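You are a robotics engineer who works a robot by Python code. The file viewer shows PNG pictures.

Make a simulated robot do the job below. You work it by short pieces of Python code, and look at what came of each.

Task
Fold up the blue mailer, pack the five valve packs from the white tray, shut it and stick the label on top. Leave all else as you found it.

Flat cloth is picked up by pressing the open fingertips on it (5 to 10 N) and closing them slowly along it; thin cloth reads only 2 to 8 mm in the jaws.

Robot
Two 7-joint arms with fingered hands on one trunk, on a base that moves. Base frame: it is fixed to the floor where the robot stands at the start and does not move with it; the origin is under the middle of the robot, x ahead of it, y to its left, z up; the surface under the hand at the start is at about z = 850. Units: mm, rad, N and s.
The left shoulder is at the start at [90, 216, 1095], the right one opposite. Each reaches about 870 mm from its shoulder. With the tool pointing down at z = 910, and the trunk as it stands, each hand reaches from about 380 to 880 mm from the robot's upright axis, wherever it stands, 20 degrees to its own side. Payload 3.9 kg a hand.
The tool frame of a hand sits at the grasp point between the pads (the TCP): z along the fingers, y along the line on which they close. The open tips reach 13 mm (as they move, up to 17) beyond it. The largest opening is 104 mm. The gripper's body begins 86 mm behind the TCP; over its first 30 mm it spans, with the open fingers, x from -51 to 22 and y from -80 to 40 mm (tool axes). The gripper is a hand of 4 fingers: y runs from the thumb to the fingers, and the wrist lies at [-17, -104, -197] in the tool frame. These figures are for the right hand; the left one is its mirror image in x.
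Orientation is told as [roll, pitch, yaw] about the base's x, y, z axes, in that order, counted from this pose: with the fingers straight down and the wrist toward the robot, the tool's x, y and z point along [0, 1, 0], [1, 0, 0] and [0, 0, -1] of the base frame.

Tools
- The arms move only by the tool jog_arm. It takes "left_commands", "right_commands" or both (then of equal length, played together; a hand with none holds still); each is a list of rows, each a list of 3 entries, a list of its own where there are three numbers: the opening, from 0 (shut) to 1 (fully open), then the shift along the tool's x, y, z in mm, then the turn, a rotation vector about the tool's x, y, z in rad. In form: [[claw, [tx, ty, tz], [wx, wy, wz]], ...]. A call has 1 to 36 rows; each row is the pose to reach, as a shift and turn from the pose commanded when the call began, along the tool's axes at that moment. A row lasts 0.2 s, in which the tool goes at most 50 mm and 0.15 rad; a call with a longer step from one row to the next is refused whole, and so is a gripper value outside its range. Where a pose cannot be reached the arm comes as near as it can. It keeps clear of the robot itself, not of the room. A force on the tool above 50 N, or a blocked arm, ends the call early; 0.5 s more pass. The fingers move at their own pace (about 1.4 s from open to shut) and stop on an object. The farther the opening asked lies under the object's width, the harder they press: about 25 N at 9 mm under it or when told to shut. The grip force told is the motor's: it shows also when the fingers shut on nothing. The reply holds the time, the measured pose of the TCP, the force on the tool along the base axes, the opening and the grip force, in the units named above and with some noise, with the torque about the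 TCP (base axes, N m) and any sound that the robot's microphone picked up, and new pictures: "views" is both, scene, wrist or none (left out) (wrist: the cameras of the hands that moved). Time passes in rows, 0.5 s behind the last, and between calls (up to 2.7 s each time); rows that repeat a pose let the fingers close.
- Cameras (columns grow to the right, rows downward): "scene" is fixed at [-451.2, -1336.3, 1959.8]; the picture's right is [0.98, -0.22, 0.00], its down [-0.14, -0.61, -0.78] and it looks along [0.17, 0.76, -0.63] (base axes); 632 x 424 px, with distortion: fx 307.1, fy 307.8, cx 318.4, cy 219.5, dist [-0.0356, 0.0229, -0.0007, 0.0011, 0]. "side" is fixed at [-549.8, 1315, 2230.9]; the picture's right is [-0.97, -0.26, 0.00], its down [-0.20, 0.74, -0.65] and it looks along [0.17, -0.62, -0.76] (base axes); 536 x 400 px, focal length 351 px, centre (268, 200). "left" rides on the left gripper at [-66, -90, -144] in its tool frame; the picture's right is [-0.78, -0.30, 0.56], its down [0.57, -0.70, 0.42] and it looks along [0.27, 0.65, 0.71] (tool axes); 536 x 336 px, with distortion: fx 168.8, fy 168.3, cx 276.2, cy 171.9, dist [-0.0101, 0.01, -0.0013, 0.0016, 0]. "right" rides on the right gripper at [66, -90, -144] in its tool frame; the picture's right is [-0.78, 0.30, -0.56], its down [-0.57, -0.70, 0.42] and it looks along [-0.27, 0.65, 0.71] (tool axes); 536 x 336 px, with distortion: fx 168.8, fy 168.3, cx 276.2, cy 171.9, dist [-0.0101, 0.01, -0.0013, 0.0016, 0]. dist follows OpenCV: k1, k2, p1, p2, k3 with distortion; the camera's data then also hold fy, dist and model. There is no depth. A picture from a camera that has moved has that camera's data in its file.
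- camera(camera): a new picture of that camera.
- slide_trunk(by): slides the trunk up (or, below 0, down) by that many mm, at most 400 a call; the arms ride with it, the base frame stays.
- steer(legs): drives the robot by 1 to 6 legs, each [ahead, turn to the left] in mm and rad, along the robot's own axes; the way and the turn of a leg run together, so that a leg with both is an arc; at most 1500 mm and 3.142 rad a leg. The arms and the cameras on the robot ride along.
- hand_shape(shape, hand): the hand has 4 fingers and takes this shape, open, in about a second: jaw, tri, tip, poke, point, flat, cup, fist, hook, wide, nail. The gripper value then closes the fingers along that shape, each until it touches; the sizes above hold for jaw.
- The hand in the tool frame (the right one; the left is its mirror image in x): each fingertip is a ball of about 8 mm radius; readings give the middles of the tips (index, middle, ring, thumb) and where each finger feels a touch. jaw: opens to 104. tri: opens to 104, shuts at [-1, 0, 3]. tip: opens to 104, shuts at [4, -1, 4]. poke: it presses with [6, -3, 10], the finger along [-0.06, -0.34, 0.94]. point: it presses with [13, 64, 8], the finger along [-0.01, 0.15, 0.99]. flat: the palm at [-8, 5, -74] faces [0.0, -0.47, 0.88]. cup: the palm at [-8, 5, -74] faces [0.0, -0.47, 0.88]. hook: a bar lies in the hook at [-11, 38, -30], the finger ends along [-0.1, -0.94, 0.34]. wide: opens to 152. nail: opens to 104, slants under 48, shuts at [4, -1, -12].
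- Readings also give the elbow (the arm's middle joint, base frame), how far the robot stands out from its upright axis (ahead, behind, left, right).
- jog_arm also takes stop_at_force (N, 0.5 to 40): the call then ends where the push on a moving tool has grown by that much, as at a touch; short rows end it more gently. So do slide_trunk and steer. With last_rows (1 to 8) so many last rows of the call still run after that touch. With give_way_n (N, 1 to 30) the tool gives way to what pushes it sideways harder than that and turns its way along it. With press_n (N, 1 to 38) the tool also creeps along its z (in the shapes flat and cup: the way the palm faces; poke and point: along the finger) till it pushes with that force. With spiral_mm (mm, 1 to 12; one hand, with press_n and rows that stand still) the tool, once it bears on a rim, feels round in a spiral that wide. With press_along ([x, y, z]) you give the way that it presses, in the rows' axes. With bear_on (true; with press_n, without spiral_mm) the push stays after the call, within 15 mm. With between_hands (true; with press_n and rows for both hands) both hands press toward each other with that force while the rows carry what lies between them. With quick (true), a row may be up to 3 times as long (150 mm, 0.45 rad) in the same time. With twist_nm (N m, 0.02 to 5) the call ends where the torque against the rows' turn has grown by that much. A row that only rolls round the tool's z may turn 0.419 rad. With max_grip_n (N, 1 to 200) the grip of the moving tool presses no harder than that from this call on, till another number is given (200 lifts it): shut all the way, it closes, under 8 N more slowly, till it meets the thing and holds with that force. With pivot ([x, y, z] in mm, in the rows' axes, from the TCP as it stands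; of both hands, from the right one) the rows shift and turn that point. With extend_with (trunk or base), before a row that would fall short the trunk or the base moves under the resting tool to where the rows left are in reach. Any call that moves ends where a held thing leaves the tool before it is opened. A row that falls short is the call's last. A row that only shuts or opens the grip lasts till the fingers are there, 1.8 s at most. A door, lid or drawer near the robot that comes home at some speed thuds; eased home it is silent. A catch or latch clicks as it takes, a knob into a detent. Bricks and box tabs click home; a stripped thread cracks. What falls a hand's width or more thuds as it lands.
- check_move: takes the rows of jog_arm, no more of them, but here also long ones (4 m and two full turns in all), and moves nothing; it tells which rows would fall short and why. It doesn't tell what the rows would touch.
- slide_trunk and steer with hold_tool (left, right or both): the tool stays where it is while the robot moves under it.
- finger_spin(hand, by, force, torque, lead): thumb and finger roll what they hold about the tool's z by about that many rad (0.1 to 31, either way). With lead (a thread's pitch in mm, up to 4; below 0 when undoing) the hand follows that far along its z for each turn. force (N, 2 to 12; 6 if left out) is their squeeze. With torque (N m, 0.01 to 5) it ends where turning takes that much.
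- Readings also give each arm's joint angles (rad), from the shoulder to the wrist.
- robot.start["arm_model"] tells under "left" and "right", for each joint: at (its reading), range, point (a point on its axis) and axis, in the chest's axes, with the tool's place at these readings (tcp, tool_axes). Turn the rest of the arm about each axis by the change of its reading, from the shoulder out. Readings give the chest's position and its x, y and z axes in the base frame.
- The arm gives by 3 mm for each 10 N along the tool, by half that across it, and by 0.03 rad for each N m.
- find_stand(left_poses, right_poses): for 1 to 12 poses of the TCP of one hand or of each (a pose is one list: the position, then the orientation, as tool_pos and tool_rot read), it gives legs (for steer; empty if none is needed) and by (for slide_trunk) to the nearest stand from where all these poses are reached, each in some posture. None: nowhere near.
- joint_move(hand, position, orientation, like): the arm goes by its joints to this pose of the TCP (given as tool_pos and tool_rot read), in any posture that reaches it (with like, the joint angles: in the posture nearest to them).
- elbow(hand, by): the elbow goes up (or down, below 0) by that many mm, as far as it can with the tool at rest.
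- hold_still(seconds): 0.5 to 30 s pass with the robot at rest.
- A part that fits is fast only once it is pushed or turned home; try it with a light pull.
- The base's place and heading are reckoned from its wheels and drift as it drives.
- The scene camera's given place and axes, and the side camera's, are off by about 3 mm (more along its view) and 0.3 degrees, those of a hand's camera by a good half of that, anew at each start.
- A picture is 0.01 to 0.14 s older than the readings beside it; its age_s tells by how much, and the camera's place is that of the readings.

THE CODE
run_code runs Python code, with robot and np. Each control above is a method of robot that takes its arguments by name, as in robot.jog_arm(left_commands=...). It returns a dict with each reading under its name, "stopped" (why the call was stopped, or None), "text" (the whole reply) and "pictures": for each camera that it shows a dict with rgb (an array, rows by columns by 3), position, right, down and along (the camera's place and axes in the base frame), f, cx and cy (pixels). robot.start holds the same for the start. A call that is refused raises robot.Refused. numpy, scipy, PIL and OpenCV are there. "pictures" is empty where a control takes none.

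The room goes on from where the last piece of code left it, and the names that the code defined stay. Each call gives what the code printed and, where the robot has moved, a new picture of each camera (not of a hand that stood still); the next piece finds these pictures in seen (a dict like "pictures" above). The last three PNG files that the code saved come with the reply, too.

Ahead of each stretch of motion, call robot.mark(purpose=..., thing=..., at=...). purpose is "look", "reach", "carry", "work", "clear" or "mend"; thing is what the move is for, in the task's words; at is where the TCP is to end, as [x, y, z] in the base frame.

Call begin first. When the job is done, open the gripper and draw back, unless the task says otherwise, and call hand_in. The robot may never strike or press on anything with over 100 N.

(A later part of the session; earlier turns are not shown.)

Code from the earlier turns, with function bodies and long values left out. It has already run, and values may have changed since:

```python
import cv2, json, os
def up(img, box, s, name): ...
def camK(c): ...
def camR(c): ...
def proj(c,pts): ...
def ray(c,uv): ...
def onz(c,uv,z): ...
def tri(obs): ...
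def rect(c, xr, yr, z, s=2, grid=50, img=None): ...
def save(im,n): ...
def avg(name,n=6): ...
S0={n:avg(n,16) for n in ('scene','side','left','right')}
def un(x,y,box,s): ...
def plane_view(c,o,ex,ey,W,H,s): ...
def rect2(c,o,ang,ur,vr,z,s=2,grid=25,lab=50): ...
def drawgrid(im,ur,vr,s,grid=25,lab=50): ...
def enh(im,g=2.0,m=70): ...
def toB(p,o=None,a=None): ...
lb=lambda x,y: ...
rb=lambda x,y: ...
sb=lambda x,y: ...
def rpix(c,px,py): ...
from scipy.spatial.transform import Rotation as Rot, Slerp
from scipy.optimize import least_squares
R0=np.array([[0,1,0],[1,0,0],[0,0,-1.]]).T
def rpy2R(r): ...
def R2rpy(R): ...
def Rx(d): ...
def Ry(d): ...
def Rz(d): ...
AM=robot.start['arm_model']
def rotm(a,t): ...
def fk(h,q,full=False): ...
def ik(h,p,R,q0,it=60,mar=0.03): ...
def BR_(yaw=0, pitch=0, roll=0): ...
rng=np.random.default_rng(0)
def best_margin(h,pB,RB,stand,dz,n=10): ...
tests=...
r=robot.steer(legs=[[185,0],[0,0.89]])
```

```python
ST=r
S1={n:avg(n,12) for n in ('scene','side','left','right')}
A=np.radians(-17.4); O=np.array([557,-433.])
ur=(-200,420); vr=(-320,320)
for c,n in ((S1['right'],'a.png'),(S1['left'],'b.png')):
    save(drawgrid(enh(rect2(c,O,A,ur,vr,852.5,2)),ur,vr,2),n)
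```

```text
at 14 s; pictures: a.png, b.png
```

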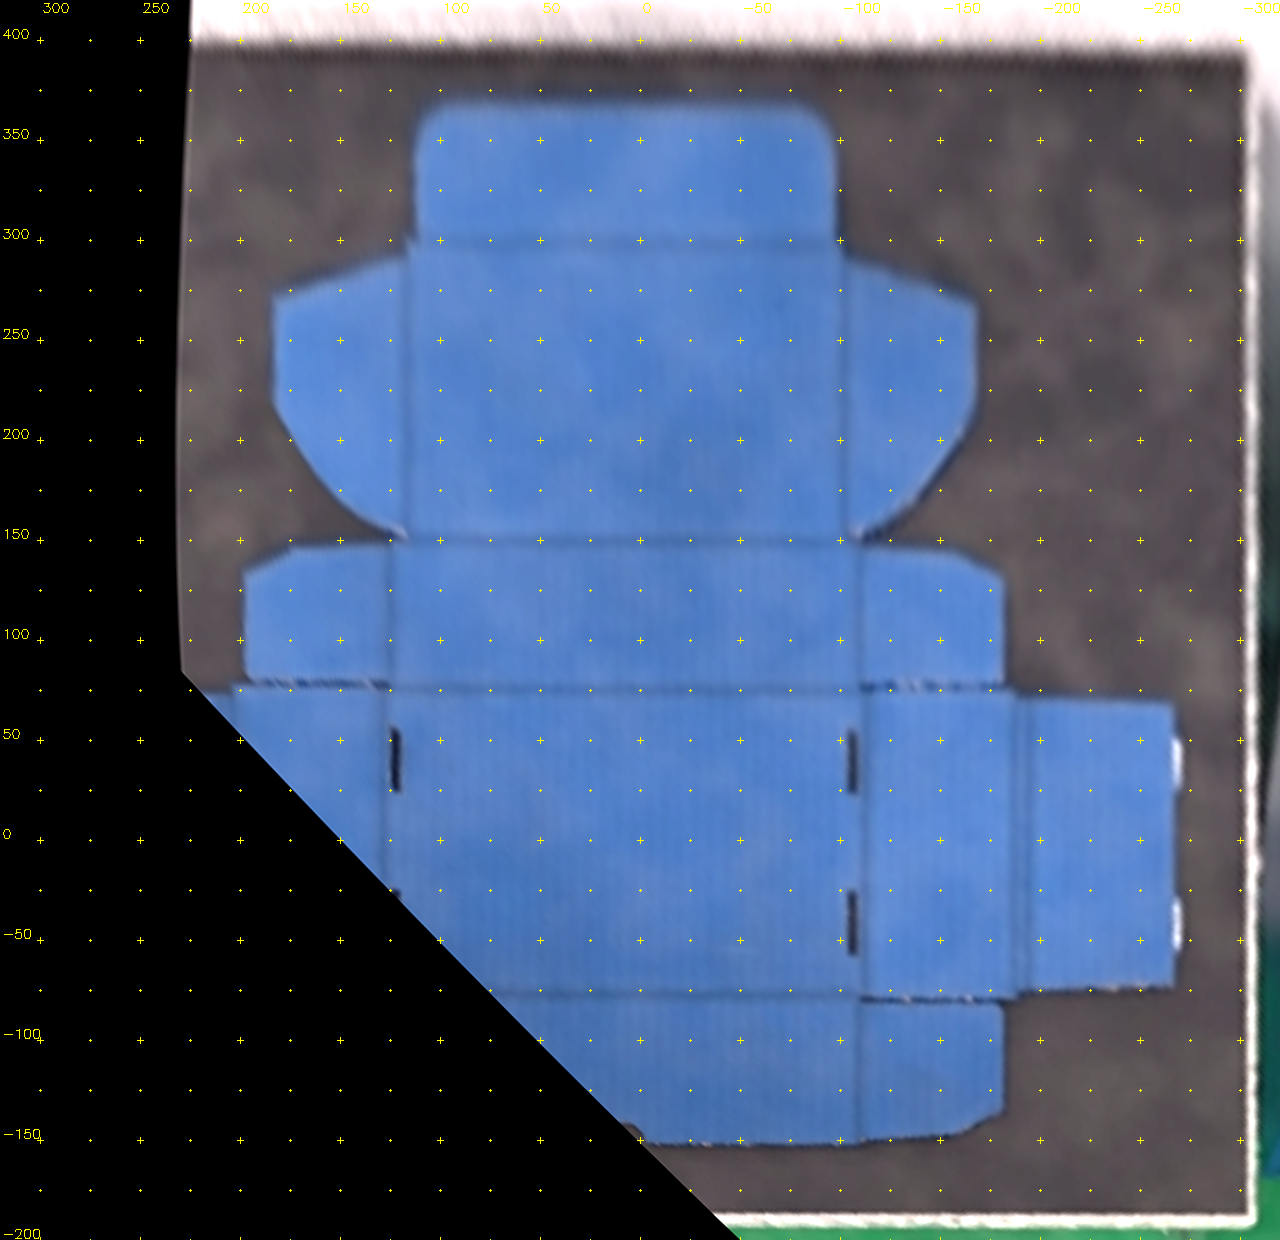

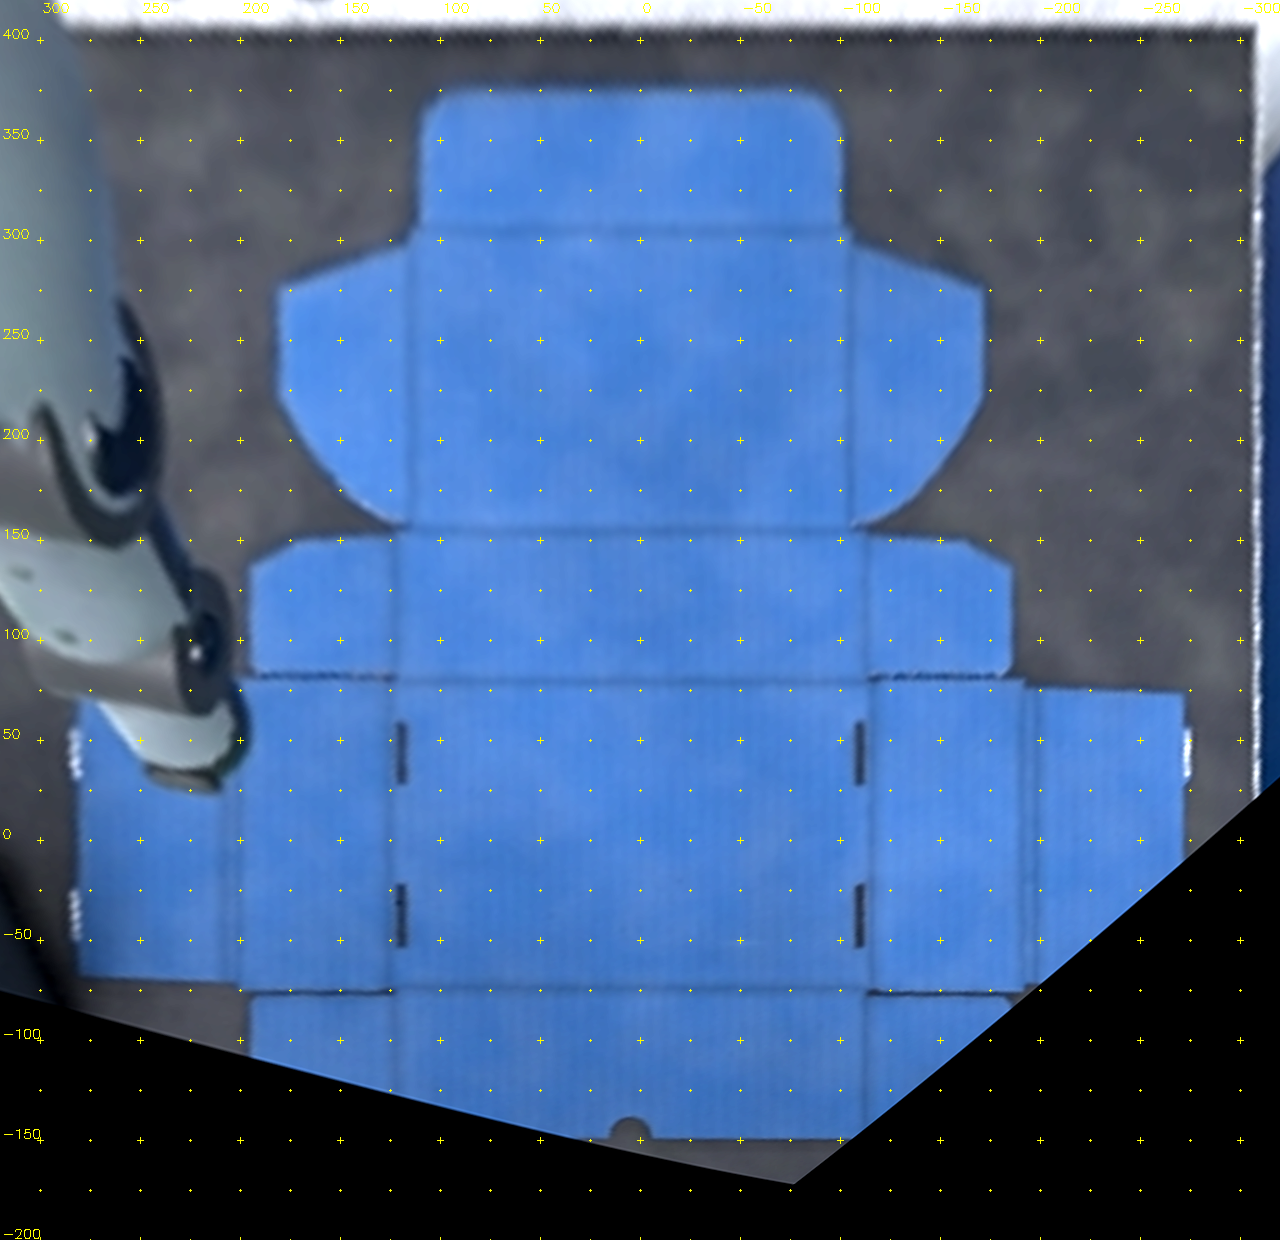

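```python
D2=76.7; W2=120.; EV=117.3; HW=75.5; EL=73.2; LID=150.; LV=110.7; TK=70.; TV=105.5; DF=66.; SO=76.; RS=7.; SI=73.5
def Th(axis_pt,axis,deg):
    R=rotm(np.array(axis,float),np.radians(deg)); T=np.eye(4); T[:3,:3]=R; T[:3,3]=np.array(axis_pt)-R@np.array(axis_pt); return T
def box_model(a,zt=1.5):
    g=lambda k:a.get(k,0)
    P={}; T={}
    def add(n,Tm,poly): T[n]=Tm; q=np.array([[x,y,zt,1] for x,y in poly]); P[n]=(q@Tm.T)[:,:3]
    I=np.eye(4)
    add('base',I,[(-D2,-W2),(D2,-W2),(D2,W2),(-D2,W2)])
    Tf=Th([-D2,0,zt],[0,1,0],g('F')); add('F',Tf,[(-D2,-EV),(-D2-HW,-EV),(-D2-HW,-10),(-D2-HW+10,0),(-D2-HW,10),(-D2-HW,EV),(-D2,EV)])
    Tb=Th([D2,0,zt],[0,-1,0],g('B')); add('B',Tb,[(D2,-EV),(D2+HW,-EV),(D2+HW,EV),(D2,EV)])
    u1=D2+HW; Tl=Tb@Th([u1,0,zt],[0,-1,0],g('L')); add('L',Tl,[(u1,-LV),(u1+LID,-LV),(u1+LID,LV),(u1,LV)])
    u2=u1+LID; Tt=Tl@Th([u2,0,zt],[0,-1,0],g('T')); add('T',Tt,[(u2,-TV),(u2+TK-18,-TV),(u2+TK-5,-TV+5),(u2+TK,-TV+18),(u2+TK,TV-18),(u2+TK-5,TV-5),(u2+TK-18,TV),(u2,TV)])
    for s,n in ((1,'l'),(-1,'r')):
        add('Fe'+n,Tf@Th([0,s*EV,zt],[s,0,0],g('Fe'+n)),[(-D2-3,s*EV),(-D2-3,s*(EV+EL-4)),(-D2-7,s*(EV+EL)),(-D2-58,s*(EV+EL)),(-D2-70,s*(EV+EL-22)),(-D2-73.5,s*EV)])
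        add('Be'+n,Tb@Th([0,s*EV,zt],[s,0,0],g('Be'+n)),[(D2+3,s*EV),(D2+3,s*(EV+EL-4)),(D2+7,s*(EV+EL)),(D2+58,s*(EV+EL)),(D2+70,s*(EV+EL-22)),(D2+73.5,s*EV)])
        add('D'+n,Tl@Th([0,s*LV,zt],[s,0,0],g('D'+n)),[(u1+2,s*LV),(u1+7,s*(LV+17)),(u1+16,s*(LV+32)),(u1+40,s*(LV+52)),(u1+66,s*(LV+DF)),(u1+120,s*(LV+DF)),(u1+143,s*LV)])
        Ts=Th([0,s*W2,zt],[s,0,0],g('S'+n)); add('S'+n,Ts,[(-78,s*W2),(-78,s*(W2+SO)),(78,s*(W2+SO)),(78,s*W2)])
        v1=W2+SO; Tr=Ts@Th([0,s*v1,zt],[s,0,0],g('R'+n)); add('R'+n,Tr,[(-74.5,s*v1),(-74.5,s*(v1+RS)),(74.5,s*(v1+RS)),(74.5,s*v1)])
        v2=v1+RS; Ti=Tr@Th([0,s*v2,zt],[s,0,0],g('I'+n)); add('I'+n,Ti,[(-74,s*v2),(-70.8,s*(v2+SI)),(70.8,s*(v2+SI)),(74,s*v2)])
    return P,T
ZT=850.
def toW(p,o=None,a=None):
    o=O if o is None else o; a=A if a is None else a
    p=np.asarray(p,float)
    return np.stack([o[0]+p[...,0]*np.cos(a)-p[...,1]*np.sin(a),o[1]+p[...,0]*np.sin(a)+p[...,1]*np.cos(a),p[...,2]+ZT],-1)
def toB(p,o=None,a=None):
    o=O if o is None else o; a=A if a is None else a
    p=np.asarray(p,float); d=p[...,:2]-o
    return np.stack([d[...,0]*np.cos(a)+d[...,1]*np.sin(a),-d[...,0]*np.sin(a)+d[...,1]*np.cos(a),p[...,2]-ZT],-1)
CAL={'left':np.zeros(6),'right':np.zeros(6),'scene':np.zeros(6),'side':np.zeros(6)}
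def cal(c,name,d=None):
    d=CAL[name] if d is None else d
    R=camR(c); R2=Rot.from_rotvec(d[3:]).as_matrix()@R
    k=dict(c); k['position']=np.array(c['position'])+d[:3]@R; k['right'],k['down'],k['along']=R2; return k
# line-based measurement: search for creases (dark lines) and outline along normals
def flat_segments():
    segs=[]
    P,_=box_model({})
    def cr(a,b): segs.append((np.array(a,float),np.array(b,float),'c'))
    cr((-D2,-110),(-D2,110)); cr((D2,-110),(D2,110)); cr((D2+HW,-100),(D2+HW,100)); cr((D2+HW+LID,-100),(D2+HW+LID,100))
    for s in (1,-1):
        cr((-D2-8,s*EV),(-D2-68,s*EV)); cr((D2+8,s*EV),(D2+68,s*EV)); cr((D2+HW+15,s*LV),(D2+HW+135,s*LV)); cr((-18,s*W2),(18,s*W2))
        for t in (1,-1): cr((t*30,s*114.5),(t*52,s*114.5))
        def ed(a,b): segs.append((np.array(a,float),np.array(b,float),'e'))
        ed((-D2-HW,s*18),(-D2-HW,s*110)); ed((-D2-12,s*(EV+EL)),(-D2-52,s*(EV+EL))); ed((D2+12,s*(EV+EL)),(D2+52,s*(EV+EL)))
        ed((-20,s*(W2+SO+RS+SI)),(20,s*(W2+SO+RS+SI)))
        ed((-73.6,s*212),(-71.1,s*270)); ed((73.6,s*212),(71.1,s*270))
        ed((D2+HW+72,s*(LV+DF)),(D2+HW+114,s*(LV+DF))); ed((D2+HW+LID+8,s*TV),(D2+HW+LID+48,s*TV))
    segs.append((np.array([D2+HW+LID+TK,-80.]),np.array([D2+HW+LID+TK,80.]),'e'))
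    return segs
def samp(img,uv): 
    uv=uv.astype(np.float32); return cv2.remap(img.astype(np.float32),uv[...,0],uv[...,1],cv2.INTER_CUBIC)
def measure_flat(c,o,a,z=2.5,rad=7):
    out=[]; H_,W_=c['rgb'].shape[:2]
    for p,q,k in flat_segments():
        Ln=np.linalg.norm(q-p); t=(q-p)/Ln; n=np.array([-t[1],t[0]]); m=max(1,int(Ln/35))
        for j in range(m):
            ss=np.linspace(j/m,(j+1)/m,15)*Ln; ds=np.arange(-rad,rad+.01,.25)
            G=p+ss[:,None,None]*t+ds[None,:,None]*n
            uv=proj(c,toW(np.c_[G.reshape(-1,2),np.full(G[...,0].size,z)],o,a)).reshape(G.shape)
            if uv[...,0].min()<2 or uv[...,1].min()<2 or uv[...,0].max()>W_-3 or uv[...,1].max()>H_-3: continue
            im=samp(c['rgb'],uv); bl=im[...,2]-im[...,0]
            if k=='c':
                if bl[:,[0,-1]].min()<35: continue
                pr=im[...,2].mean(0); pr=pr-np.linspace(pr[0],pr[-1],len(pr)); i=pr.argmin()
                if pr[i]>-4 or i<3 or i>len(pr)-4: continue
                w=np.clip(-pr+pr[i]*0.5,0,None); d=(w*ds).sum()/w.sum()
            else:
                lo,hi=(0,-1) if bl[:,0].mean()<bl[:,-1].mean() else (-1,0)
                if bl[:,hi].min()<35 or bl[:,lo].max()>22 or im[:,lo,2].std()>6: continue
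                pr=im[...,2].mean(0); gr=np.abs(np.gradient(pr)); w=np.clip(gr-gr.max()*.5,0,None); d=(w*ds).sum()/w.sum()
            mid=p+t*Ln*(j+.5)/m
            out.append((proj(c,toW(np.r_[mid+d*n,z],o,a))[0],mid,n,k))
    return out
O1=toW([1.,6.,0])[:2]; O0=np.array([558.,-433.])
OBS=[('left',S0['left'],0),('right',S0['right'],0),('scene',S0['scene'],2),('left',S1['left'],1),('right',S1['right'],1),('side',S1['side'],2)]
MEAS=[measure_flat(c,(O1 if g==1 else O0),A,rad=9) for n,c,g in OBS]
print([len(m) for m in MEAS])
def resid(x,pr=True):
    res=[]
    for (n,c,g),M in zip(OBS,MEAS):
        if not M: continue
        i=['left','right','scene','side'].index(n); d=x[7+6*i:13+6*i]*[1,1,1,1e-3,1e-3,1e-3]
        o,a=(x[3:5],x[5]) if g==1 else (x[0:2],x[2])
        q=toB(onz(cal(c,n,d),np.array([m[0] for m in M]),ZT+x[6]),o,a)[:,:2]
        res.append(((q-np.array([m[1] for m in M]))*np.array([m[2] for m in M])).sum(1)/(0.7 if i<2 else 1.5))
    if not pr: return res
    res.append(x[7:19]/np.tile([1.7,1.7,1.7,3,3,3],2)); res.append(x[19:31]/np.tile([3,3,5,5,5,5],2)); res.append([(x[6]-2.5)/3])
    return np.concatenate(res)
x0=np.r_[O0,A,O1,A,2.5,np.zeros(24)]
sol=least_squares(resid,x0,loss='soft_l1'); x=sol.x
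print(x[:7],np.degrees(x[[2,5]]).round(2).tolist()); print(x[7:].reshape(4,6)); print([round(float(np.median(np.abs(k))),2) for k in resid(x,False)])
```

```text
[18, 31, 36, 47, 43, 8]
[ 558.4 -432.1   -0.3  560.4 -426.3   -0.3    1.5] [-17.68, -17.44]
[[-1.   1.  -0.   2.6  0.  -1.2]
 [ 2.5  0.1  1.2 -1.1  0.6 -0.4]
 [-1.9 -0.7  0.2 -2.7 -1.  -1.4]
 [ 0.4  0.  -0.5 -0.4 -0.4  1.3]]
[0.16, 0.5, 0.12, 0.29, 0.73, 0.16]
at 14 s; pictures: none, as the robot has not moved
```

```python
from scipy.interpolate import PchipInterpolator
O=x[3:5].copy(); A=float(x[5])
for i,n in enumerate(['left','right','scene','side']): CAL[n]=x[7+6*i:13+6*i]*[1,1,1,1e-3,1e-3,1e-3]
FIX=dict(o0=x[0:2].copy(),a0=float(x[2]),o1=O.copy(),a1=A)
def fixcam(c):  # fixed camera expressed in the reckoned frame
    da=FIX['a1']-FIX['a0']; Rr=Rz(np.degrees(da)); k=dict(c)
    k['position']=Rr@(np.array(c['position'])-np.r_[FIX['o0'],0])+np.r_[FIX['o1'],0]
    for a in ('right','down','along'): k[a]=Rr@np.array(c[a])
    return k
def look(name,n=6):
    c=cal(avg(name,n),name)
    return fixcam(c) if name in('scene','side') else c
def RA(): return Rz(np.degrees(A))
def meas(h,r=None):
    r=ST if r is None else r
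    return np.array(r[h+'_tool_pos'],float),rpy2R(r[h+'_tool_rot'])
def measB(h):
    p,R=meas(h); return toB(p),RA().T@R
CMD={h:meas(h) for h in('left','right')}; GR={'left':1.,'right':1.}
def cmdB(h): return toB(CMD[h][0]),RA().T@CMD[h][1]
def tipsB(h):
    p,R=measB(h); return p+np.array(ST[h+'_fingertips'])@R.T
def path(h,keys,v=45,w=0.14,ease=True,n=None,start=None):
    p0,Rr=cmdB(h) if start is None else start[:2]
    ks=[(p0,Rr,GR[h] if start is None else start[2])]
    for k in keys:
        ks.append((np.array(k[0],float),ks[-1][1] if len(k)<2 or k[1] is None else k[1],ks[-1][2] if len(k)<3 or k[2] is None else k[2]))
    d=[max(np.linalg.norm(b[0]-a[0])/v,Rot.from_matrix(a[1].T@b[1]).magnitude()/w,abs(a[2]-b[2])*5,1e-3) for a,b in zip(ks,ks[1:])]
    t=np.r_[0,np.cumsum(d)]
    fp=PchipInterpolator(t,np.array([k[0] for k in ks])); sl=Slerp(t,Rot.from_matrix([k[1] for k in ks]))
    tt=np.linspace(0,t[-1],400); pp=fp(tt); rr=sl(tt)
    ds=np.maximum(np.maximum(np.linalg.norm(np.diff(pp,axis=0),axis=1)/v,(rr[:-1].inv()*rr[1:]).magnitude()/w),np.abs(np.diff(np.interp(tt,t,[k[2] for k in ks])))*5)+1e-9
    s=np.r_[0,np.cumsum(ds)]
    N=max(1,int(np.ceil(s[-1]+(1.0 if ease and s[-1]>1.5 else 0)))) if n is None else n
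    wts=np.ones(N)
    if ease and N>2: wts[0]=wts[-1]=0.5
    ti=np.clip(np.interp(np.cumsum(wts)/wts.sum()*s[-1],s,tt),0,t[-1])
    return [(fp(a),sl(a).as_matrix(),float(np.interp(a,t,[k[2] for k in ks]))) for a in ti]
def torows(h,ps):
    p0,Rr=cmdB(h)
    return [[float(np.clip(c,0,1)),(Rr.T@(p-p0)).tolist(),Rot.from_matrix(Rr.T@R).as_rotvec().tolist()] for p,R,c in ps]
def padrows(d):
    N=max(len(v) for v in d.values())
    return {h:v+[v[-1]]*(N-len(v)) for h,v in d.items()}
def show(r=None,hs=('left','right')):
    r=ST if r is None else r
    for h in hs:
        p,R=measB(h); e=Rot.from_matrix(R@R0.T).as_euler('xyz',degrees=True)
        print(h,'pos',p,'rpy',e,'cmd',cmdB(h)[0],'F',RA().T@np.array(r[h+'_force']),'T',np.round(RA().T@np.array(r[h+'_torque']),2).tolist(),'open',r[h+'_opening'],'grip',r[h+'_finger_force'])
        print('   tips',np.round(tipsB(h),1).tolist(),'q',r[h+'_joint angles'],'elbow',toB(r[h+'_elbow']))
    known=('clock','left_tool','right_tool','left_force:','right_force:','left_torque','right_torque','left_opening','right_opening','left_finger_force','right_finger_force','left_shape','right_shape','left_fingertips','right_fingertips','left_joint','right_joint','left_elbow','right_elbow','trunk travel','robot x','stands out','chest','stops so far')
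    for l in r['text'].split('\n'):
        if not l.startswith(known): print('  >',l)
def chk(left=None,right=None):
    d=padrows({h:v for h,v in(('left',left),('right',right)) if v})
    r=robot.check_move(**{h+'_commands':torows(h,v) for h,v in d.items()}); print(len(list(d.values())[0]),'rows:',r['text'])
def go(left=None,right=None,quiet=False,**kw):
    global ST
    d=padrows({h:v for h,v in(('left',left),('right',right)) if v})
    r=robot.jog_arm(**{h+'_commands':torows(h,v) for h,v in d.items()},**kw); ST=r
    for h,v in d.items():
        GR[h]=v[-1][2]
        if r['stopped'] or 'press_n' in kw or 'give_way_n' in kw: CMD[h]=meas(h)
        else: CMD[h]=(toW(v[-1][0]),RA()@v[-1][1])
    if not quiet: show(hs=tuple(d))
    elif r['stopped']: print('STOP',r['stopped'])
    return r
def mark(purpose,thing,pB): robot.mark(purpose=purpose,thing=thing,at=[round(float(a),1) for a in toW(pB)])
def shape(s,h):
    global ST
    ST=robot.hand_shape(shape=s,hand=h); GR[h]=1.
def still(h,n=1,c=None):
    p,R=cmdB(h); return [(p,R,GR[h] if c is None else c)]*n
show(); print(toB(ST['chest position']))
pl=path('left',[((20,70,140),BR_(-70),0.6),((0,50,40),BR_(-90),0.6)])
pr=path('right',[((-160,-200,200),BR_(15),0.6),((-140,-60,60),BR_(20),0.42)])
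chk(pl,pr)
```

```text
left pos [ 31.8  60.2 352.7] rpy [ 0.1 -0.1 -1.8] cmd [ 31.8  60.2 352.7] F [0.  0.  0.7] T [-0.0, 0.01, -0.03] open 103.9 grip 0.1
   tips [[91.4, 45.8, 349.8], [92.8, 69.0, 349.1], [92.8, 93.2, 352.4], [-28.0, 61.6, 351.7]] q [1.756, 0.792, -1.093, 1.45, -1.861, 1.559, -2.128] elbow [-192.2  392.   468.9]
right pos [-149.  -355.9  269.7] rpy [ 0.1  0.1 -1.9] cmd [-149.  -355.9  269.7] F [ 0.  -0.1 -1. ] T [-0.04, 0.01, -0.01] open 103.6 grip 0.1
   tips [[-89.6, -345.5, 266.5], [-89.9, -368.3, 265.6], [-89.8, -392.6, 269.6], [-208.7, -354.2, 268.4]] q [-0.524, 1.278, 0.916, 2.32, 1.424, -1.422, 0.396] elbow [-560.9 -404.6  301.5]
[-550.5   96.9  350.5]
13 rows: left hand would fall short: row 7, 8, 9, 10, 11, 12, 13 (row 7: joint 7 at its end (1 is at the shoulder); short by 4.0 mm and 0.017 rad; another posture of the arm reaches the last pose; with extend_with the robot looks for a place from which the rows are in reach)
right hand would fall short: row 3, 4, 5, 6, 7, 8, 9, 10, 11, 12, 13 (row 3: joint 1, 4 at its end (1 is at the shoulder); short by 7.0 mm and 0.017 rad; another posture of the arm reaches the last pose; with extend_with the robot looks for a place from which the rows are in reach)
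left fingertips at the last pose, as now bent (base frame): [[545.0, -432.0, 887.0], [567.0, -439.0, 886.0], [590.0, -447.0, 890.0], [593.0, -322.0, 889.0]]
right fingertips at the last pose, as now bent (base frame): [[468.0, -428.0, 907.0], [470.0, -451.0, 906.0], [471.0, -475.0, 910.0], [349.0, -445.0, 909.0]]
at 14 s; pictures: scene, side
```

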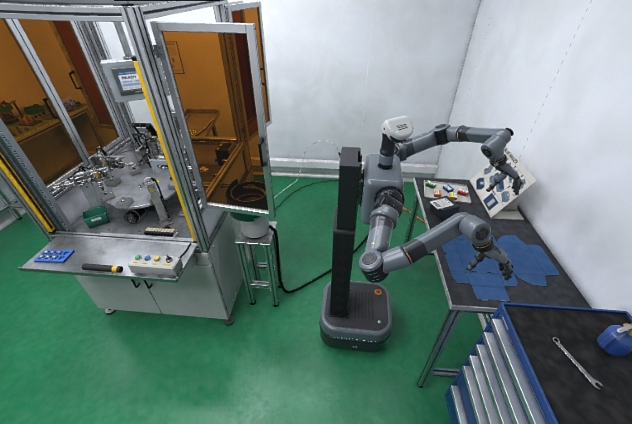

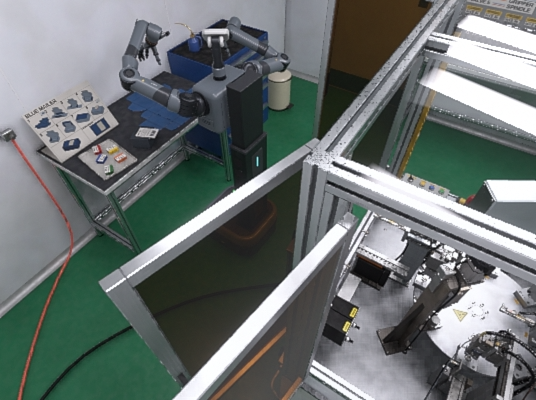

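```python
np.set_printoptions(precision=2,suppress=True,linewidth=170)
def toChest(pB,RB,dz=0,du=0,dv=0):
    C=np.array(ST['chest axes'],float).T; c=np.array(ST['chest position'])+RA()@[du,dv,dz]
    return C.T@(toW(pB)-c),C.T@RA()@RB
def fromChest(p):
    C=np.array(ST['chest axes'],float).T; return toB(np.array(ST['chest position'])+p@C.T)
def margin(h,q): rg=AM[h]['_rg']; return np.minimum(q-rg[:,0],rg[:,1]-q)
def sols(h,pB,RB,n=60,**kw):
    p,R=toChest(pB,RB,**kw); rg=AM[h]['_rg']; out=[]
    for k in range(n):
        q,ep,er=ik(h,p,R,rng.uniform(rg[:,0],rg[:,1]),40,0.0)
        if ep<1.5 and er<0.01: out.append(q)
    fam={}
    for q in out:
        key=(int(np.sign(q[5])),int(np.sign(q[2])))
        if key not in fam or margin(h,q).min()>margin(h,fam[key]).min(): fam[key]=q
    for k in sorted(fam):
        q=fam[k]; print('  ',k,'mg %.2f'%margin(h,q).min(),q,'elbow',fromChest(fk(h,q,True)[2][3]).round(0))
for h,p,R,n in [('right',(-140,-60,10),BR_(0),'front0'),('right',(-140,-60,10),BR_(-25),'front-25'),('right',(-140,-60,10),BR_(25),'front25'),('right',(-20,-60,70),BR_(0),'mid'),('right',(0,-260,10),BR_(-90),'side-90'),('right',(0,-260,10),BR_(90),'side+90'),('right',(0,-80,60),BR_(-90),'in-90'),('right',(0,-80,60),BR_(90),'in+90'),
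   ('left',(0,50,10),BR_(-90),'hold'),('left',(0,260,10),BR_(90),'side+90'),('left',(0,260,10),BR_(-90),'side-90'),('left',(50,600,20),BR_(0),'tray'),('left',(-140,60,10),BR_(0),'front')]:
    print(h,n); sols(h,p,R,40)
```

```text
right front0
   (-1, -1) mg 0.05 [ 0.29  1.15 -1.04  2.46  0.12 -1.31  1.37] elbow [-416. -380.  222.]
   (1, -1) mg 0.19 [ 1.87  1.07 -2.22  2.32 -2.53  0.94 -1.11] elbow [-254. -290.  477.]
right front-25
   (-1, -1) mg 0.26 [-0.24  0.1  -0.63  2.25 -0.56 -1.59  0.83] elbow [-537. -138.   64.]
   (1, -1) mg 0.25 [ 1.55  1.07 -1.85  2.27 -2.38  1.35 -1.  ] elbow [-247. -308.  410.]
right front25
   (-1, -1) mg 0.16 [-0.32 -0.24 -0.31  2.36 -0.05 -1.51 -0.44] elbow [-541.  -47.   76.]
   (1, -1) mg 0.25 [ 0.32  1.3  -0.65  2.26 -2.32  0.91 -2.55] elbow [-415. -400.  273.]
right mid
   (-1, -1) mg 0.35 [ 0.32  0.61 -0.57  2.16  0.26 -1.54  0.81] elbow [-374. -277.  126.]
   (1, -1) mg 0.53 [ 1.34  1.25 -1.45  1.99 -2.19  1.   -1.9 ] elbow [-288. -351.  391.]
right side-90
   (-1, -1) mg 0.35 [ 1.13  1.15 -1.51  1.8   1.01 -1.65  2.53] elbow [-283. -347.  335.]
   (1, -1) mg 0.60 [ 1.52  1.08 -1.9   1.44 -1.85  1.41 -0.86] elbow [-249. -312.  403.]
   (1, 1) mg 0.06 [ 0.38  0.18  0.15  1.71  2.59  1.94 -1.94] elbow [-349. -179.   98.]
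right side+90
   (-1, -1) mg 0.64 [ 0.72  1.14 -0.74  1.35  1.96 -1.36 -1.43] elbow [-328. -366.  279.]
   (-1, 1) mg 0.12 [ 1.38  0.02  1.84  0.99 -0.93 -1.89 -2.37] elbow [-187. -102.  293.]
   (1, -1) mg 0.79 [ 1.03  1.22 -1.5   1.03 -0.64  1.22  1.22] elbow [-306. -363.  326.]
   (1, 1) mg 0.18 [1.49 0.03 2.17 1.36 1.89 1.82 0.36] elbow [-183.  -95.  314.]
right in-90
   (-1, -1) mg 0.15 [ 1.85  0.7  -2.07  1.79  1.64 -1.47  2.85] elbow [-201. -196.  462.]
   (1, -1) mg 0.42 [ 1.71  0.72 -1.91  1.4  -1.61  1.59 -0.65] elbow [-196. -211.  428.]
   (1, 1) mg 0.01 [ 0.5  -0.39  0.11  1.74  1.98  1.99 -2.  ] elbow [-341.  -13.  124.]
right in+90
   (-1, -1) mg 0.80 [ 0.9   1.08 -0.91  1.71  1.87 -1.16 -0.96] elbow [-294. -347.  296.]
   (-1, 1) mg 0.13 [ 1.92 -0.26  2.43  1.32 -1.31 -1.62 -2.3 ] elbow [-216.   21.  401.]
   (1, -1) mg 1.02 [ 1.22  1.15 -1.53  1.39 -0.78  0.99  1.66] elbow [-274. -341.  352.]
   (1, 1) mg 0.05 [ 0.56  0.18  0.26  1.36 -2.38  1.96  1.66] elbow [-302. -175.  127.]
left hold
   (-1, -1) mg 0.90 [ 0.99  0.66 -1.1   1.62  1.5  -0.98 -0.56] elbow [-211.  421.  247.]
   (-1, 1) mg 0.05 [ 0.55 -0.36  0.01  1.46  0.34 -1.76 -1.13] elbow [-321.  197.  129.]
   (1, -1) mg 0.96 [ 1.25  0.7  -1.54  1.25 -0.99  0.76  2.04] elbow [-187.  412.  308.]
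   (1, 1) mg 0.28 [ 0.56 -0.11  0.05  1.28 -2.58  1.65  1.86] elbow [-298.  265.  119.]
left side+90
   (-1, -1) mg 0.07 [ 1.83  0.64 -2.2   1.77  1.67 -1.34  2.93] elbow [-177.  354.  451.]
   (-1, 1) mg 0.01 [ 0.44 -0.39  0.01  1.38 -1.01 -1.9   1.61] elbow [-346.  194.  117.]
   (1, -1) mg 0.51 [ 1.65  0.7  -1.99  1.38 -1.6   1.5  -0.57] elbow [-174.  383.  409.]
   (1, 1) mg 0.01 [ 0.4  -0.39  0.14  1.72  2.01  1.91 -1.9 ] elbow [-353.  198.  112.]
left side-90
   (-1, -1) mg 0.80 [ 1.04  1.18 -1.25  1.72  2.02 -0.91 -1.05] elbow [-267.  533.  330.]
   (-1, 1) mg 0.12 [ 0.42  0.19  0.04  1.66  0.88 -1.88 -1.16] elbow [-319.  357.  104.]
   (1, -1) mg 0.97 [ 0.87  1.1  -1.14  1.36 -1.06  1.04  1.73] elbow [-274.  528.  285.]
   (1, 1) mg 0.25 [ 0.44  0.35  0.1   1.34 -2.18  1.76  1.7 ] elbow [-313.  401.  119.]
left tray
   (-1, -1) mg 0.96 [ 0.15  1.16 -0.2   1.55  1.06 -0.89  0.18] elbow [-404.  577.  237.]
   (-1, 1) mg 0.55 [ 0.64  0.15  0.87  1.42  0.07 -1.46 -0.68] elbow [-272.  357.  138.]
   (1, -1) mg 0.41 [ 1.1   1.58 -1.78  1.28 -0.73  0.33  2.6 ] elbow [-351.  584.  388.]
   (1, 1) mg 0.30 [ 0.22  0.78  0.36  1.22 -2.25  1.15  2.7 ] elbow [-381.  523.  165.]
left front
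   (-1, -1) mg 0.34 [-0.1  -0.06 -0.91  2.03 -0.59 -1.56  0.76] elbow [-484.  278.   63.]
   (1, -1) mg 0.50 [ 2.03  0.39 -2.06  1.99 -2.11  1.02 -0.85] elbow [-189.  265.  488.]
at 14 s; pictures: none, as the robot has not moved
```

```python
def selfmotion(h,pB,RB,q0,n=25,step=0.12,**kw):
    p,R=toChest(pB,RB,**kw); out=[]
    q0,ep,er=ik(h,p,R,q0,80,0.0)
    if ep>2: print('no ik',ep,er); return []
    for sg in (-1,1):
        q=q0.copy(); prev=None; seq=[]
        for k in range(n):
            pp,RR,pts,axs=fk(h,q,True); J=np.r_[np.cross(axs,pp-pts).T/200,axs.T]; nv=np.linalg.svd(J)[2][-1]
            nv=nv*(sg*np.sign(nv[0]) if prev is None else np.sign(nv@prev)); prev=nv
            q,ep,er=ik(h,p,R,q+step*nv,20,-1.0)
            if margin(h,q).min()<0: break
            seq.append(q)
        out=seq[::-1]+[q0] if sg<0 else out+seq
    return out
for z in (150,10):
    print('z',z)
    for q in selfmotion('left',(-135,40,z),BR_(-10),[0.3,1.0,-0.9,2.2,0.3,-1.3,1.0])[::4]: print('%.2f'%margin('left',q).min(),q,fromChest(fk('left',q,True)[2][3]).round(0))
qa=np.array(ST['left_joint angles'])
qb,ep,er=ik('left',*toChest((-135,40,150),BR_(-10)),[0.6,0.9,-1.1,2.25,0.3,-1.3,1.2]); print(qb,ep)
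for t in np.linspace(0,1,9):
    p,R,pts,_=fk('left',qa+(qb-qa)*t,True); print(fromChest(p).round(0),fromChest(pts[5]).round(0),fromChest(pts[3]).round(0))
```

```text
z 150
0.00 [ 0.65  0.3  -0.98  2.3   0.17 -2.    1.15] [-271.  351.  138.]
0.09 [ 0.86  0.5  -1.09  2.35  0.42 -1.92  1.4 ] [-227.  391.  198.]
0.12 [ 1.11  0.68 -1.23  2.39  0.63 -1.77  1.62] [-197.  416.  275.]
0.09 [ 1.4   0.79 -1.43  2.42  0.78 -1.58  1.81] [-184.  422.  360.]
0.08 [ 1.71  0.84 -1.66  2.44  0.89 -1.38  1.96] [-189.  410.  442.]
0.07 [ 2.02  0.82 -1.9   2.44  0.96 -1.16  2.1 ] [-210.  382.  516.]
0.07 [ 2.32  0.72 -2.12  2.44  1.01 -0.92  2.24] [-246.  338.  580.]
z 10
0.02 [-0.36 -0.38 -0.84  1.96 -0.73 -1.32  0.31] [-541.  189.   98.]
0.27 [-0.13 -0.13 -0.88  2.   -0.55 -1.47  0.54] [-492.  257.   67.]
0.43 [ 0.09  0.1  -0.97  2.05 -0.35 -1.57  0.8 ] [-430.  321.   63.]
0.38 [ 0.31  0.32 -1.09  2.1  -0.15 -1.63  1.07] [-363.  373.   86.]
0.37 [ 0.56  0.49 -1.25  2.15  0.04 -1.62  1.33] [-298.  408.  132.]
0.33 [ 0.83  0.62 -1.45  2.19  0.22 -1.56  1.59] [-242.  423.  195.]
0.30 [ 1.13  0.68 -1.67  2.22  0.36 -1.46  1.83] [-200.  417.  268.]
0.28 [ 1.43  0.67 -1.89  2.24  0.47 -1.33  2.06] [-174.  390.  345.]
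0.27 [ 1.73  0.58 -2.11  2.24  0.56 -1.16  2.29] [-168.  345.  419.]
0.27 [ 2.01  0.43 -2.29  2.24  0.6  -0.97  2.54] [-185.  285.  483.]
0.14 [ 2.24  0.24 -2.43  2.23  0.58 -0.77  2.82] [-221.  218.  526.]
[ 0.87  0.51 -1.09  2.35  0.43 -1.91  1.41] 0.001257530177823889
[ 32.  60. 352.] [-71.  80. 548.] [-190.  391.  467.]
[-42. -71. 341.] [-96.  67. 507.] [-181.  391.  435.]
[-114. -148.  397.] [-120.   61.  475.] [-175.  391.  401.]
[-129. -162.  471.] [-142.   60.  449.] [-174.  392.  367.]
[ -84. -136.  498.] [-161.   62.  426.] [-176.  392.  332.]
[-29. -96. 449.] [-178.   65.  406.] [-183.  393.  297.]
[-13. -56. 346.] [-194.   68.  385.] [-193.  393.  264.]
[-54. -14. 233.] [-213.   71.  365.] [-207.  393.  231.]
[-135.   40.  150.] [-235.   75.  347.] [-226.  392.  201.]
at 14 s; pictures: none, as the robot has not moved
```

```python
def jmove(h,pB,RB,like):
    global ST
    ST=robot.joint_move(hand=h,position=toW(pB).tolist(),orientation=R2rpy(RA()@RB).tolist(),like=[float(a) for a in like])
    CMD[h]=(toW(pB),RA()@RB) if not ST['stopped'] else meas(h)
    show(hs=(h,))
pB=(-115,35,115); RB=BR_(-22)
qs=selfmotion('left',pB,RB,[0.6,0.9,-1.1,2.25,0.3,-1.3,1.2])
for q in qs[::4]: print('%.2f'%margin('left',q).min(),q,fromChest(fk('left',q,True)[2][3]).round(0))
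qb=min(qs,key=lambda q:abs(fromChest(fk('left',q,True)[2][3])[2]-290))
mark('reach','blue mailer',pB)
shape('nail','left'); print(ST['left_fingertips'],ST['left_opening'])
jmove('left',pB,RB,qb)
```

```text
0.06 [ 0.06 -0.34 -0.76  2.09 -0.44 -1.72  0.18] [-442.  201.   86.]
0.22 [ 0.24 -0.08 -0.8   2.15 -0.21 -1.79  0.44] [-388.  266.   76.]
0.21 [ 0.42  0.17 -0.87  2.2   0.02 -1.8   0.71] [-333.  329.   94.]
0.26 [ 0.61  0.4  -0.98  2.26  0.25 -1.75  0.98] [-280.  383.  137.]
0.21 [ 0.84  0.61 -1.12  2.3   0.44 -1.64  1.22] [-235.  421.  203.]
0.18 [ 1.11  0.77 -1.32  2.33  0.59 -1.48  1.44] [-205.  439.  283.]
0.16 [ 1.41  0.85 -1.56  2.35  0.68 -1.31  1.63] [-191.  436.  364.]
0.15 [ 1.71  0.86 -1.81  2.36  0.74 -1.12  1.81] [-191.  416.  440.]
0.15 [ 2.01  0.8  -2.06  2.36  0.76 -0.92  2.  ] [-205.  380.  509.]
0.17 [ 2.28  0.67 -2.27  2.35  0.72 -0.71  2.22] [-233.  330.  566.]
0.13 [ 2.48  0.51 -2.44  2.32  0.6  -0.52  2.51] [-268.  277.  601.]
[[-12.2, 58.6, 3.0], [10.4, -4.0, -43.8], [30.4, -7.4, -49.8], [-0.5, -59.8, 0.9]] 98.1
left pos [-114.4    34.72  114.9 ] rpy [ -0.23  -0.06 -21.92] cmd [-115.   35.  115.] F [ 0.   0.  -0.2] T [0.02, -0.02, -0.01] open 98.3 grip 0.1
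   tips [[-64.6, 1.5, 112.0], [-113.7, 47.1, 161.1], [-110.6, 64.9, 168.6], [-170.1, 56.6, 113.9]] q [1.066, 0.749, -1.293, 2.328, 0.565, -1.499, 1.415] elbow [-209.58  438.36  275.1 ]
at 19 s; pictures: scene, left, side
```

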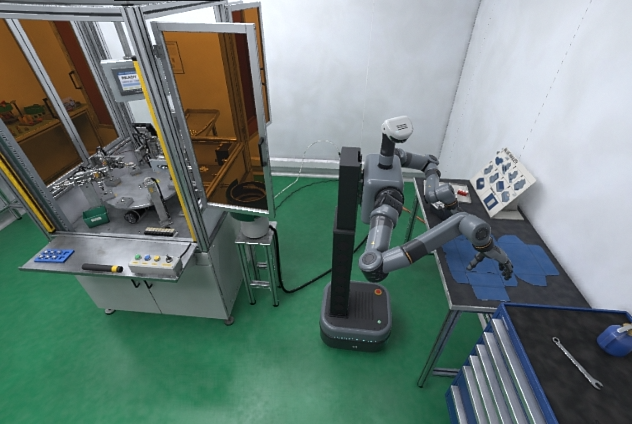

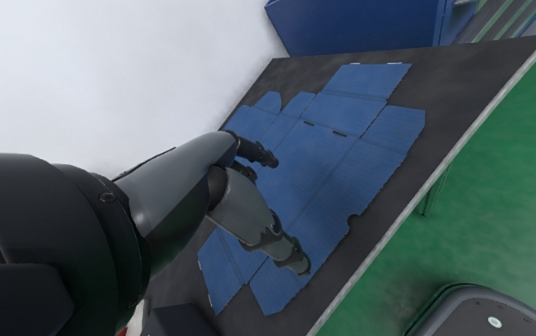

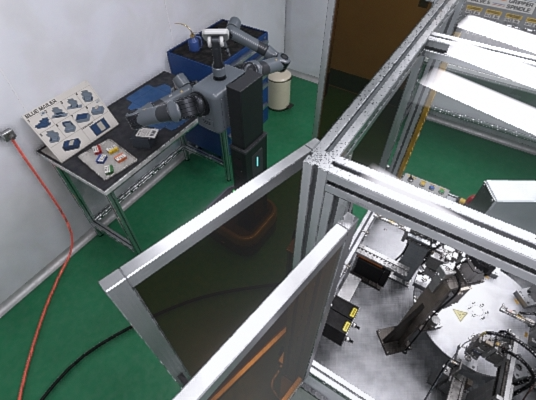

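```python
pr=path('right',[((-60,-190,150),BR_(55),0.7),((3,-68,60),BR_(88),0.5),((5,-66,21),BR_(90),0.5)])
pl=path('left',[((-132,55,40),BR_(-20),0.40)],n=len(pr))
chk(pl,pr)
```

```text
14 rows: every row is in reach
left fingertips at the last pose, as now bent (base frame): [[490.0, -379.0, 887.0], [454.0, -323.0, 936.0], [464.0, -306.0, 944.0], [403.0, -298.0, 889.0]]
right fingertips at the last pose, as now bent (base frame): [[552.0, -432.0, 868.0], [574.0, -437.0, 867.0], [597.0, -445.0, 871.0], [528.0, -549.0, 870.0]]
at 19 s; pictures: scene, side
```

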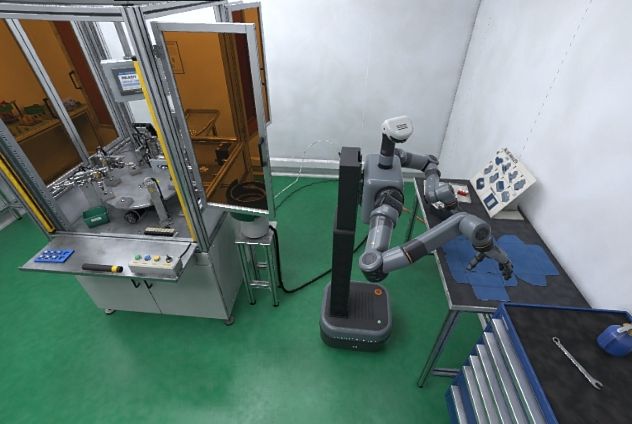

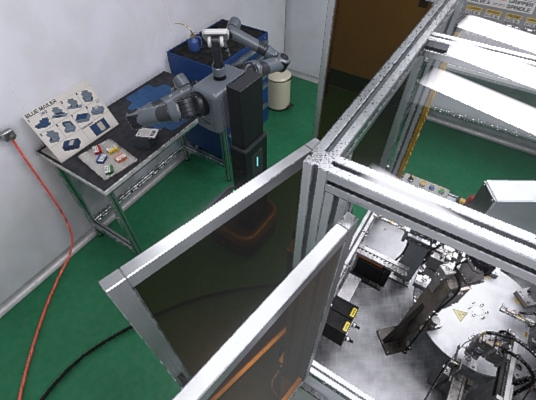

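```python
pr=path('right',[((-60,-190,150),BR_(55),0.7),((3,-68,60),BR_(88),0.5),((5,-66,25),BR_(90),0.5)])
pl=path('left',[((-132,55,40),BR_(-20),0.40)],n=len(pr))
mark('reach','blue mailer',(5,-66,18))
go(pl,pr)
mark('work','blue mailer',(5,-66,17))
go(right=still('right',3),press_n=12,bear_on=True)
print(ST['left_fingertips'],ST['right_fingertips'])
```

```text
left pos [-131.93   54.48   38.6 ] rpy [ -0.11  -0.23 -19.97] cmd [-132.   55.   40.] F [ 0.26  0.5  -0.2 ] T [-0.03, -0.02, 0.04] open 40.6 grip 0.0
   tips [[-111.0, 35.9, 51.6], [-131.8, 66.9, 84.9], [-128.8, 85.5, 92.6], [-159.0, 63.4, 51.6]] q [0.925, 0.775, -1.445, 2.302, 0.321, -1.415, 1.48] elbow [-235.05  456.03  238.9 ]
right pos [  5.3  -66.34  26.  ] rpy [-0.23  0.23 90.04] cmd [  5. -66.  25.] F [-0.09  0.29 -0.2 ] T [0.01, -0.02, 0.02] open 51.8 grip 0.1
   tips [[-4.6, -32.6, 22.2], [17.0, -32.1, 21.4], [37.7, -32.5, 25.9], [5.2, -99.3, 22.9]] q [0.716, 0.866, -0.695, 1.646, 1.621, -1.285, -0.955] elbow [-297.56 -318.74  230.2 ]
  > left joints allow a turn about the tool's z of: [4.363, -1.396]
  > right joints allow a turn about the tool's z of: [2.618, -2.443]
right pos [  6.27 -67.08  15.7 ] rpy [-0.29 -0.11 90.1 ] cmd [  6.27 -67.08  15.7 ] F [-0.34 -1.26  8.9 ] T [0.06, 0.08, 0.0] open 52.1 grip 0.1
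   tips [[-4.5, -33.8, 11.6], [17.9, -32.8, 11.3], [38.6, -33.2, 15.8], [6.0, -101.8, 13.1]] q [0.707, 0.853, -0.702, 1.625, 1.614, -1.272, -0.976] elbow [-299.12 -315.46  225.5 ]
  > left_mean force: [-0.05, -0.39, 0.27]
  > right_mean force: [0.13, -0.14, 2.42]
  > right_still pressing with: 12
  > right_touch: [[14.1, 35.4, 13.3], [-9.8, 31.7, 13.4], -, [3.9, -38.7, 12.3]]
  > right joints allow a turn about the tool's z of: [2.094, -2.269]
[[-10.0, 27.0, -11.7], [11.6, -3.9, -46.3], [30.3, -7.9, -53.7], [-1.6, -30.3, -13.7]] [[10.7, 33.3, 4.1], [-11.7, 34.3, 4.5], [-32.4, 33.8, 0.1], [0.3, -34.7, 2.5]]
at 23 s; pictures: scene, right, left, side
```

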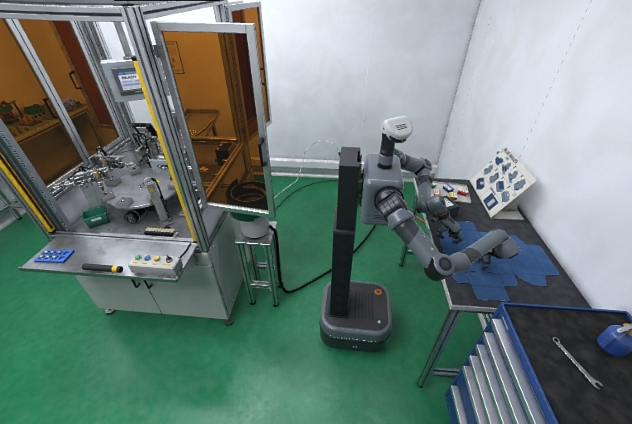

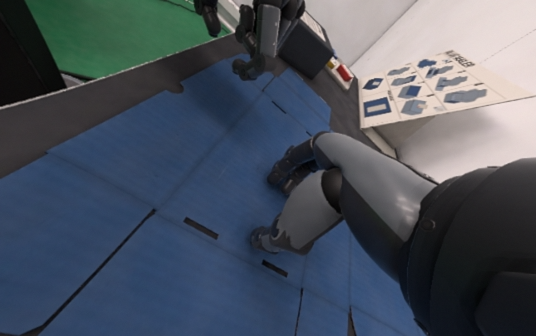

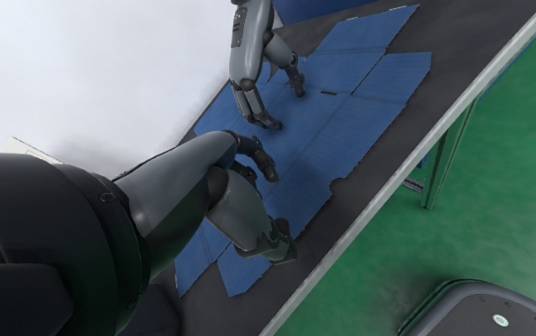

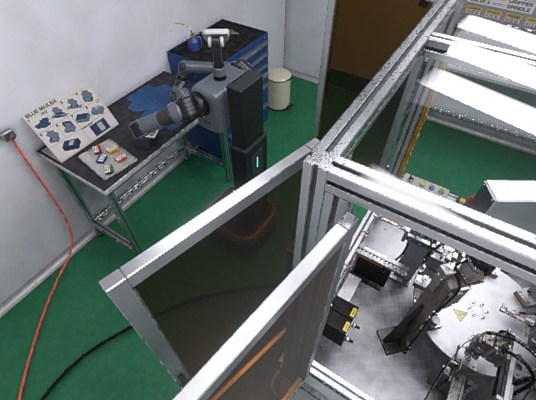

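```python
cl=look('left',10); cr=look('right',10)
def crop(c,box,s,marks=(),g=1.6,m=50):
    x0,y0,x1,y1=box
    im=cv2.resize(c['rgb'][y0:y1,x0:x1],None,fx=s,fy=s,interpolation=cv2.INTER_CUBIC)
    im=np.ascontiguousarray(np.clip(255*(im/255.)**(1/g),0,255).astype(np.uint8))
    for p in marks:
        q=(proj(c,toW(p))[0]-[x0,y0]+.5)*s-.5
        cv2.drawMarker(im,(int(q[0]),int(q[1])),(255,0,0),cv2.MARKER_CROSS,10,1)
    return im
save(crop(cr,(170,0,300,100),9,tipsB('left')),'a.png')
save(crop(cl,(220,120,330,280),7,tipsB('left')),'b.png')
save(crop(cl,(210,0,330,140),8,tipsB('right')),'c.png')
```

```text
at 23 s; pictures: a.png, b.png, c.png
```

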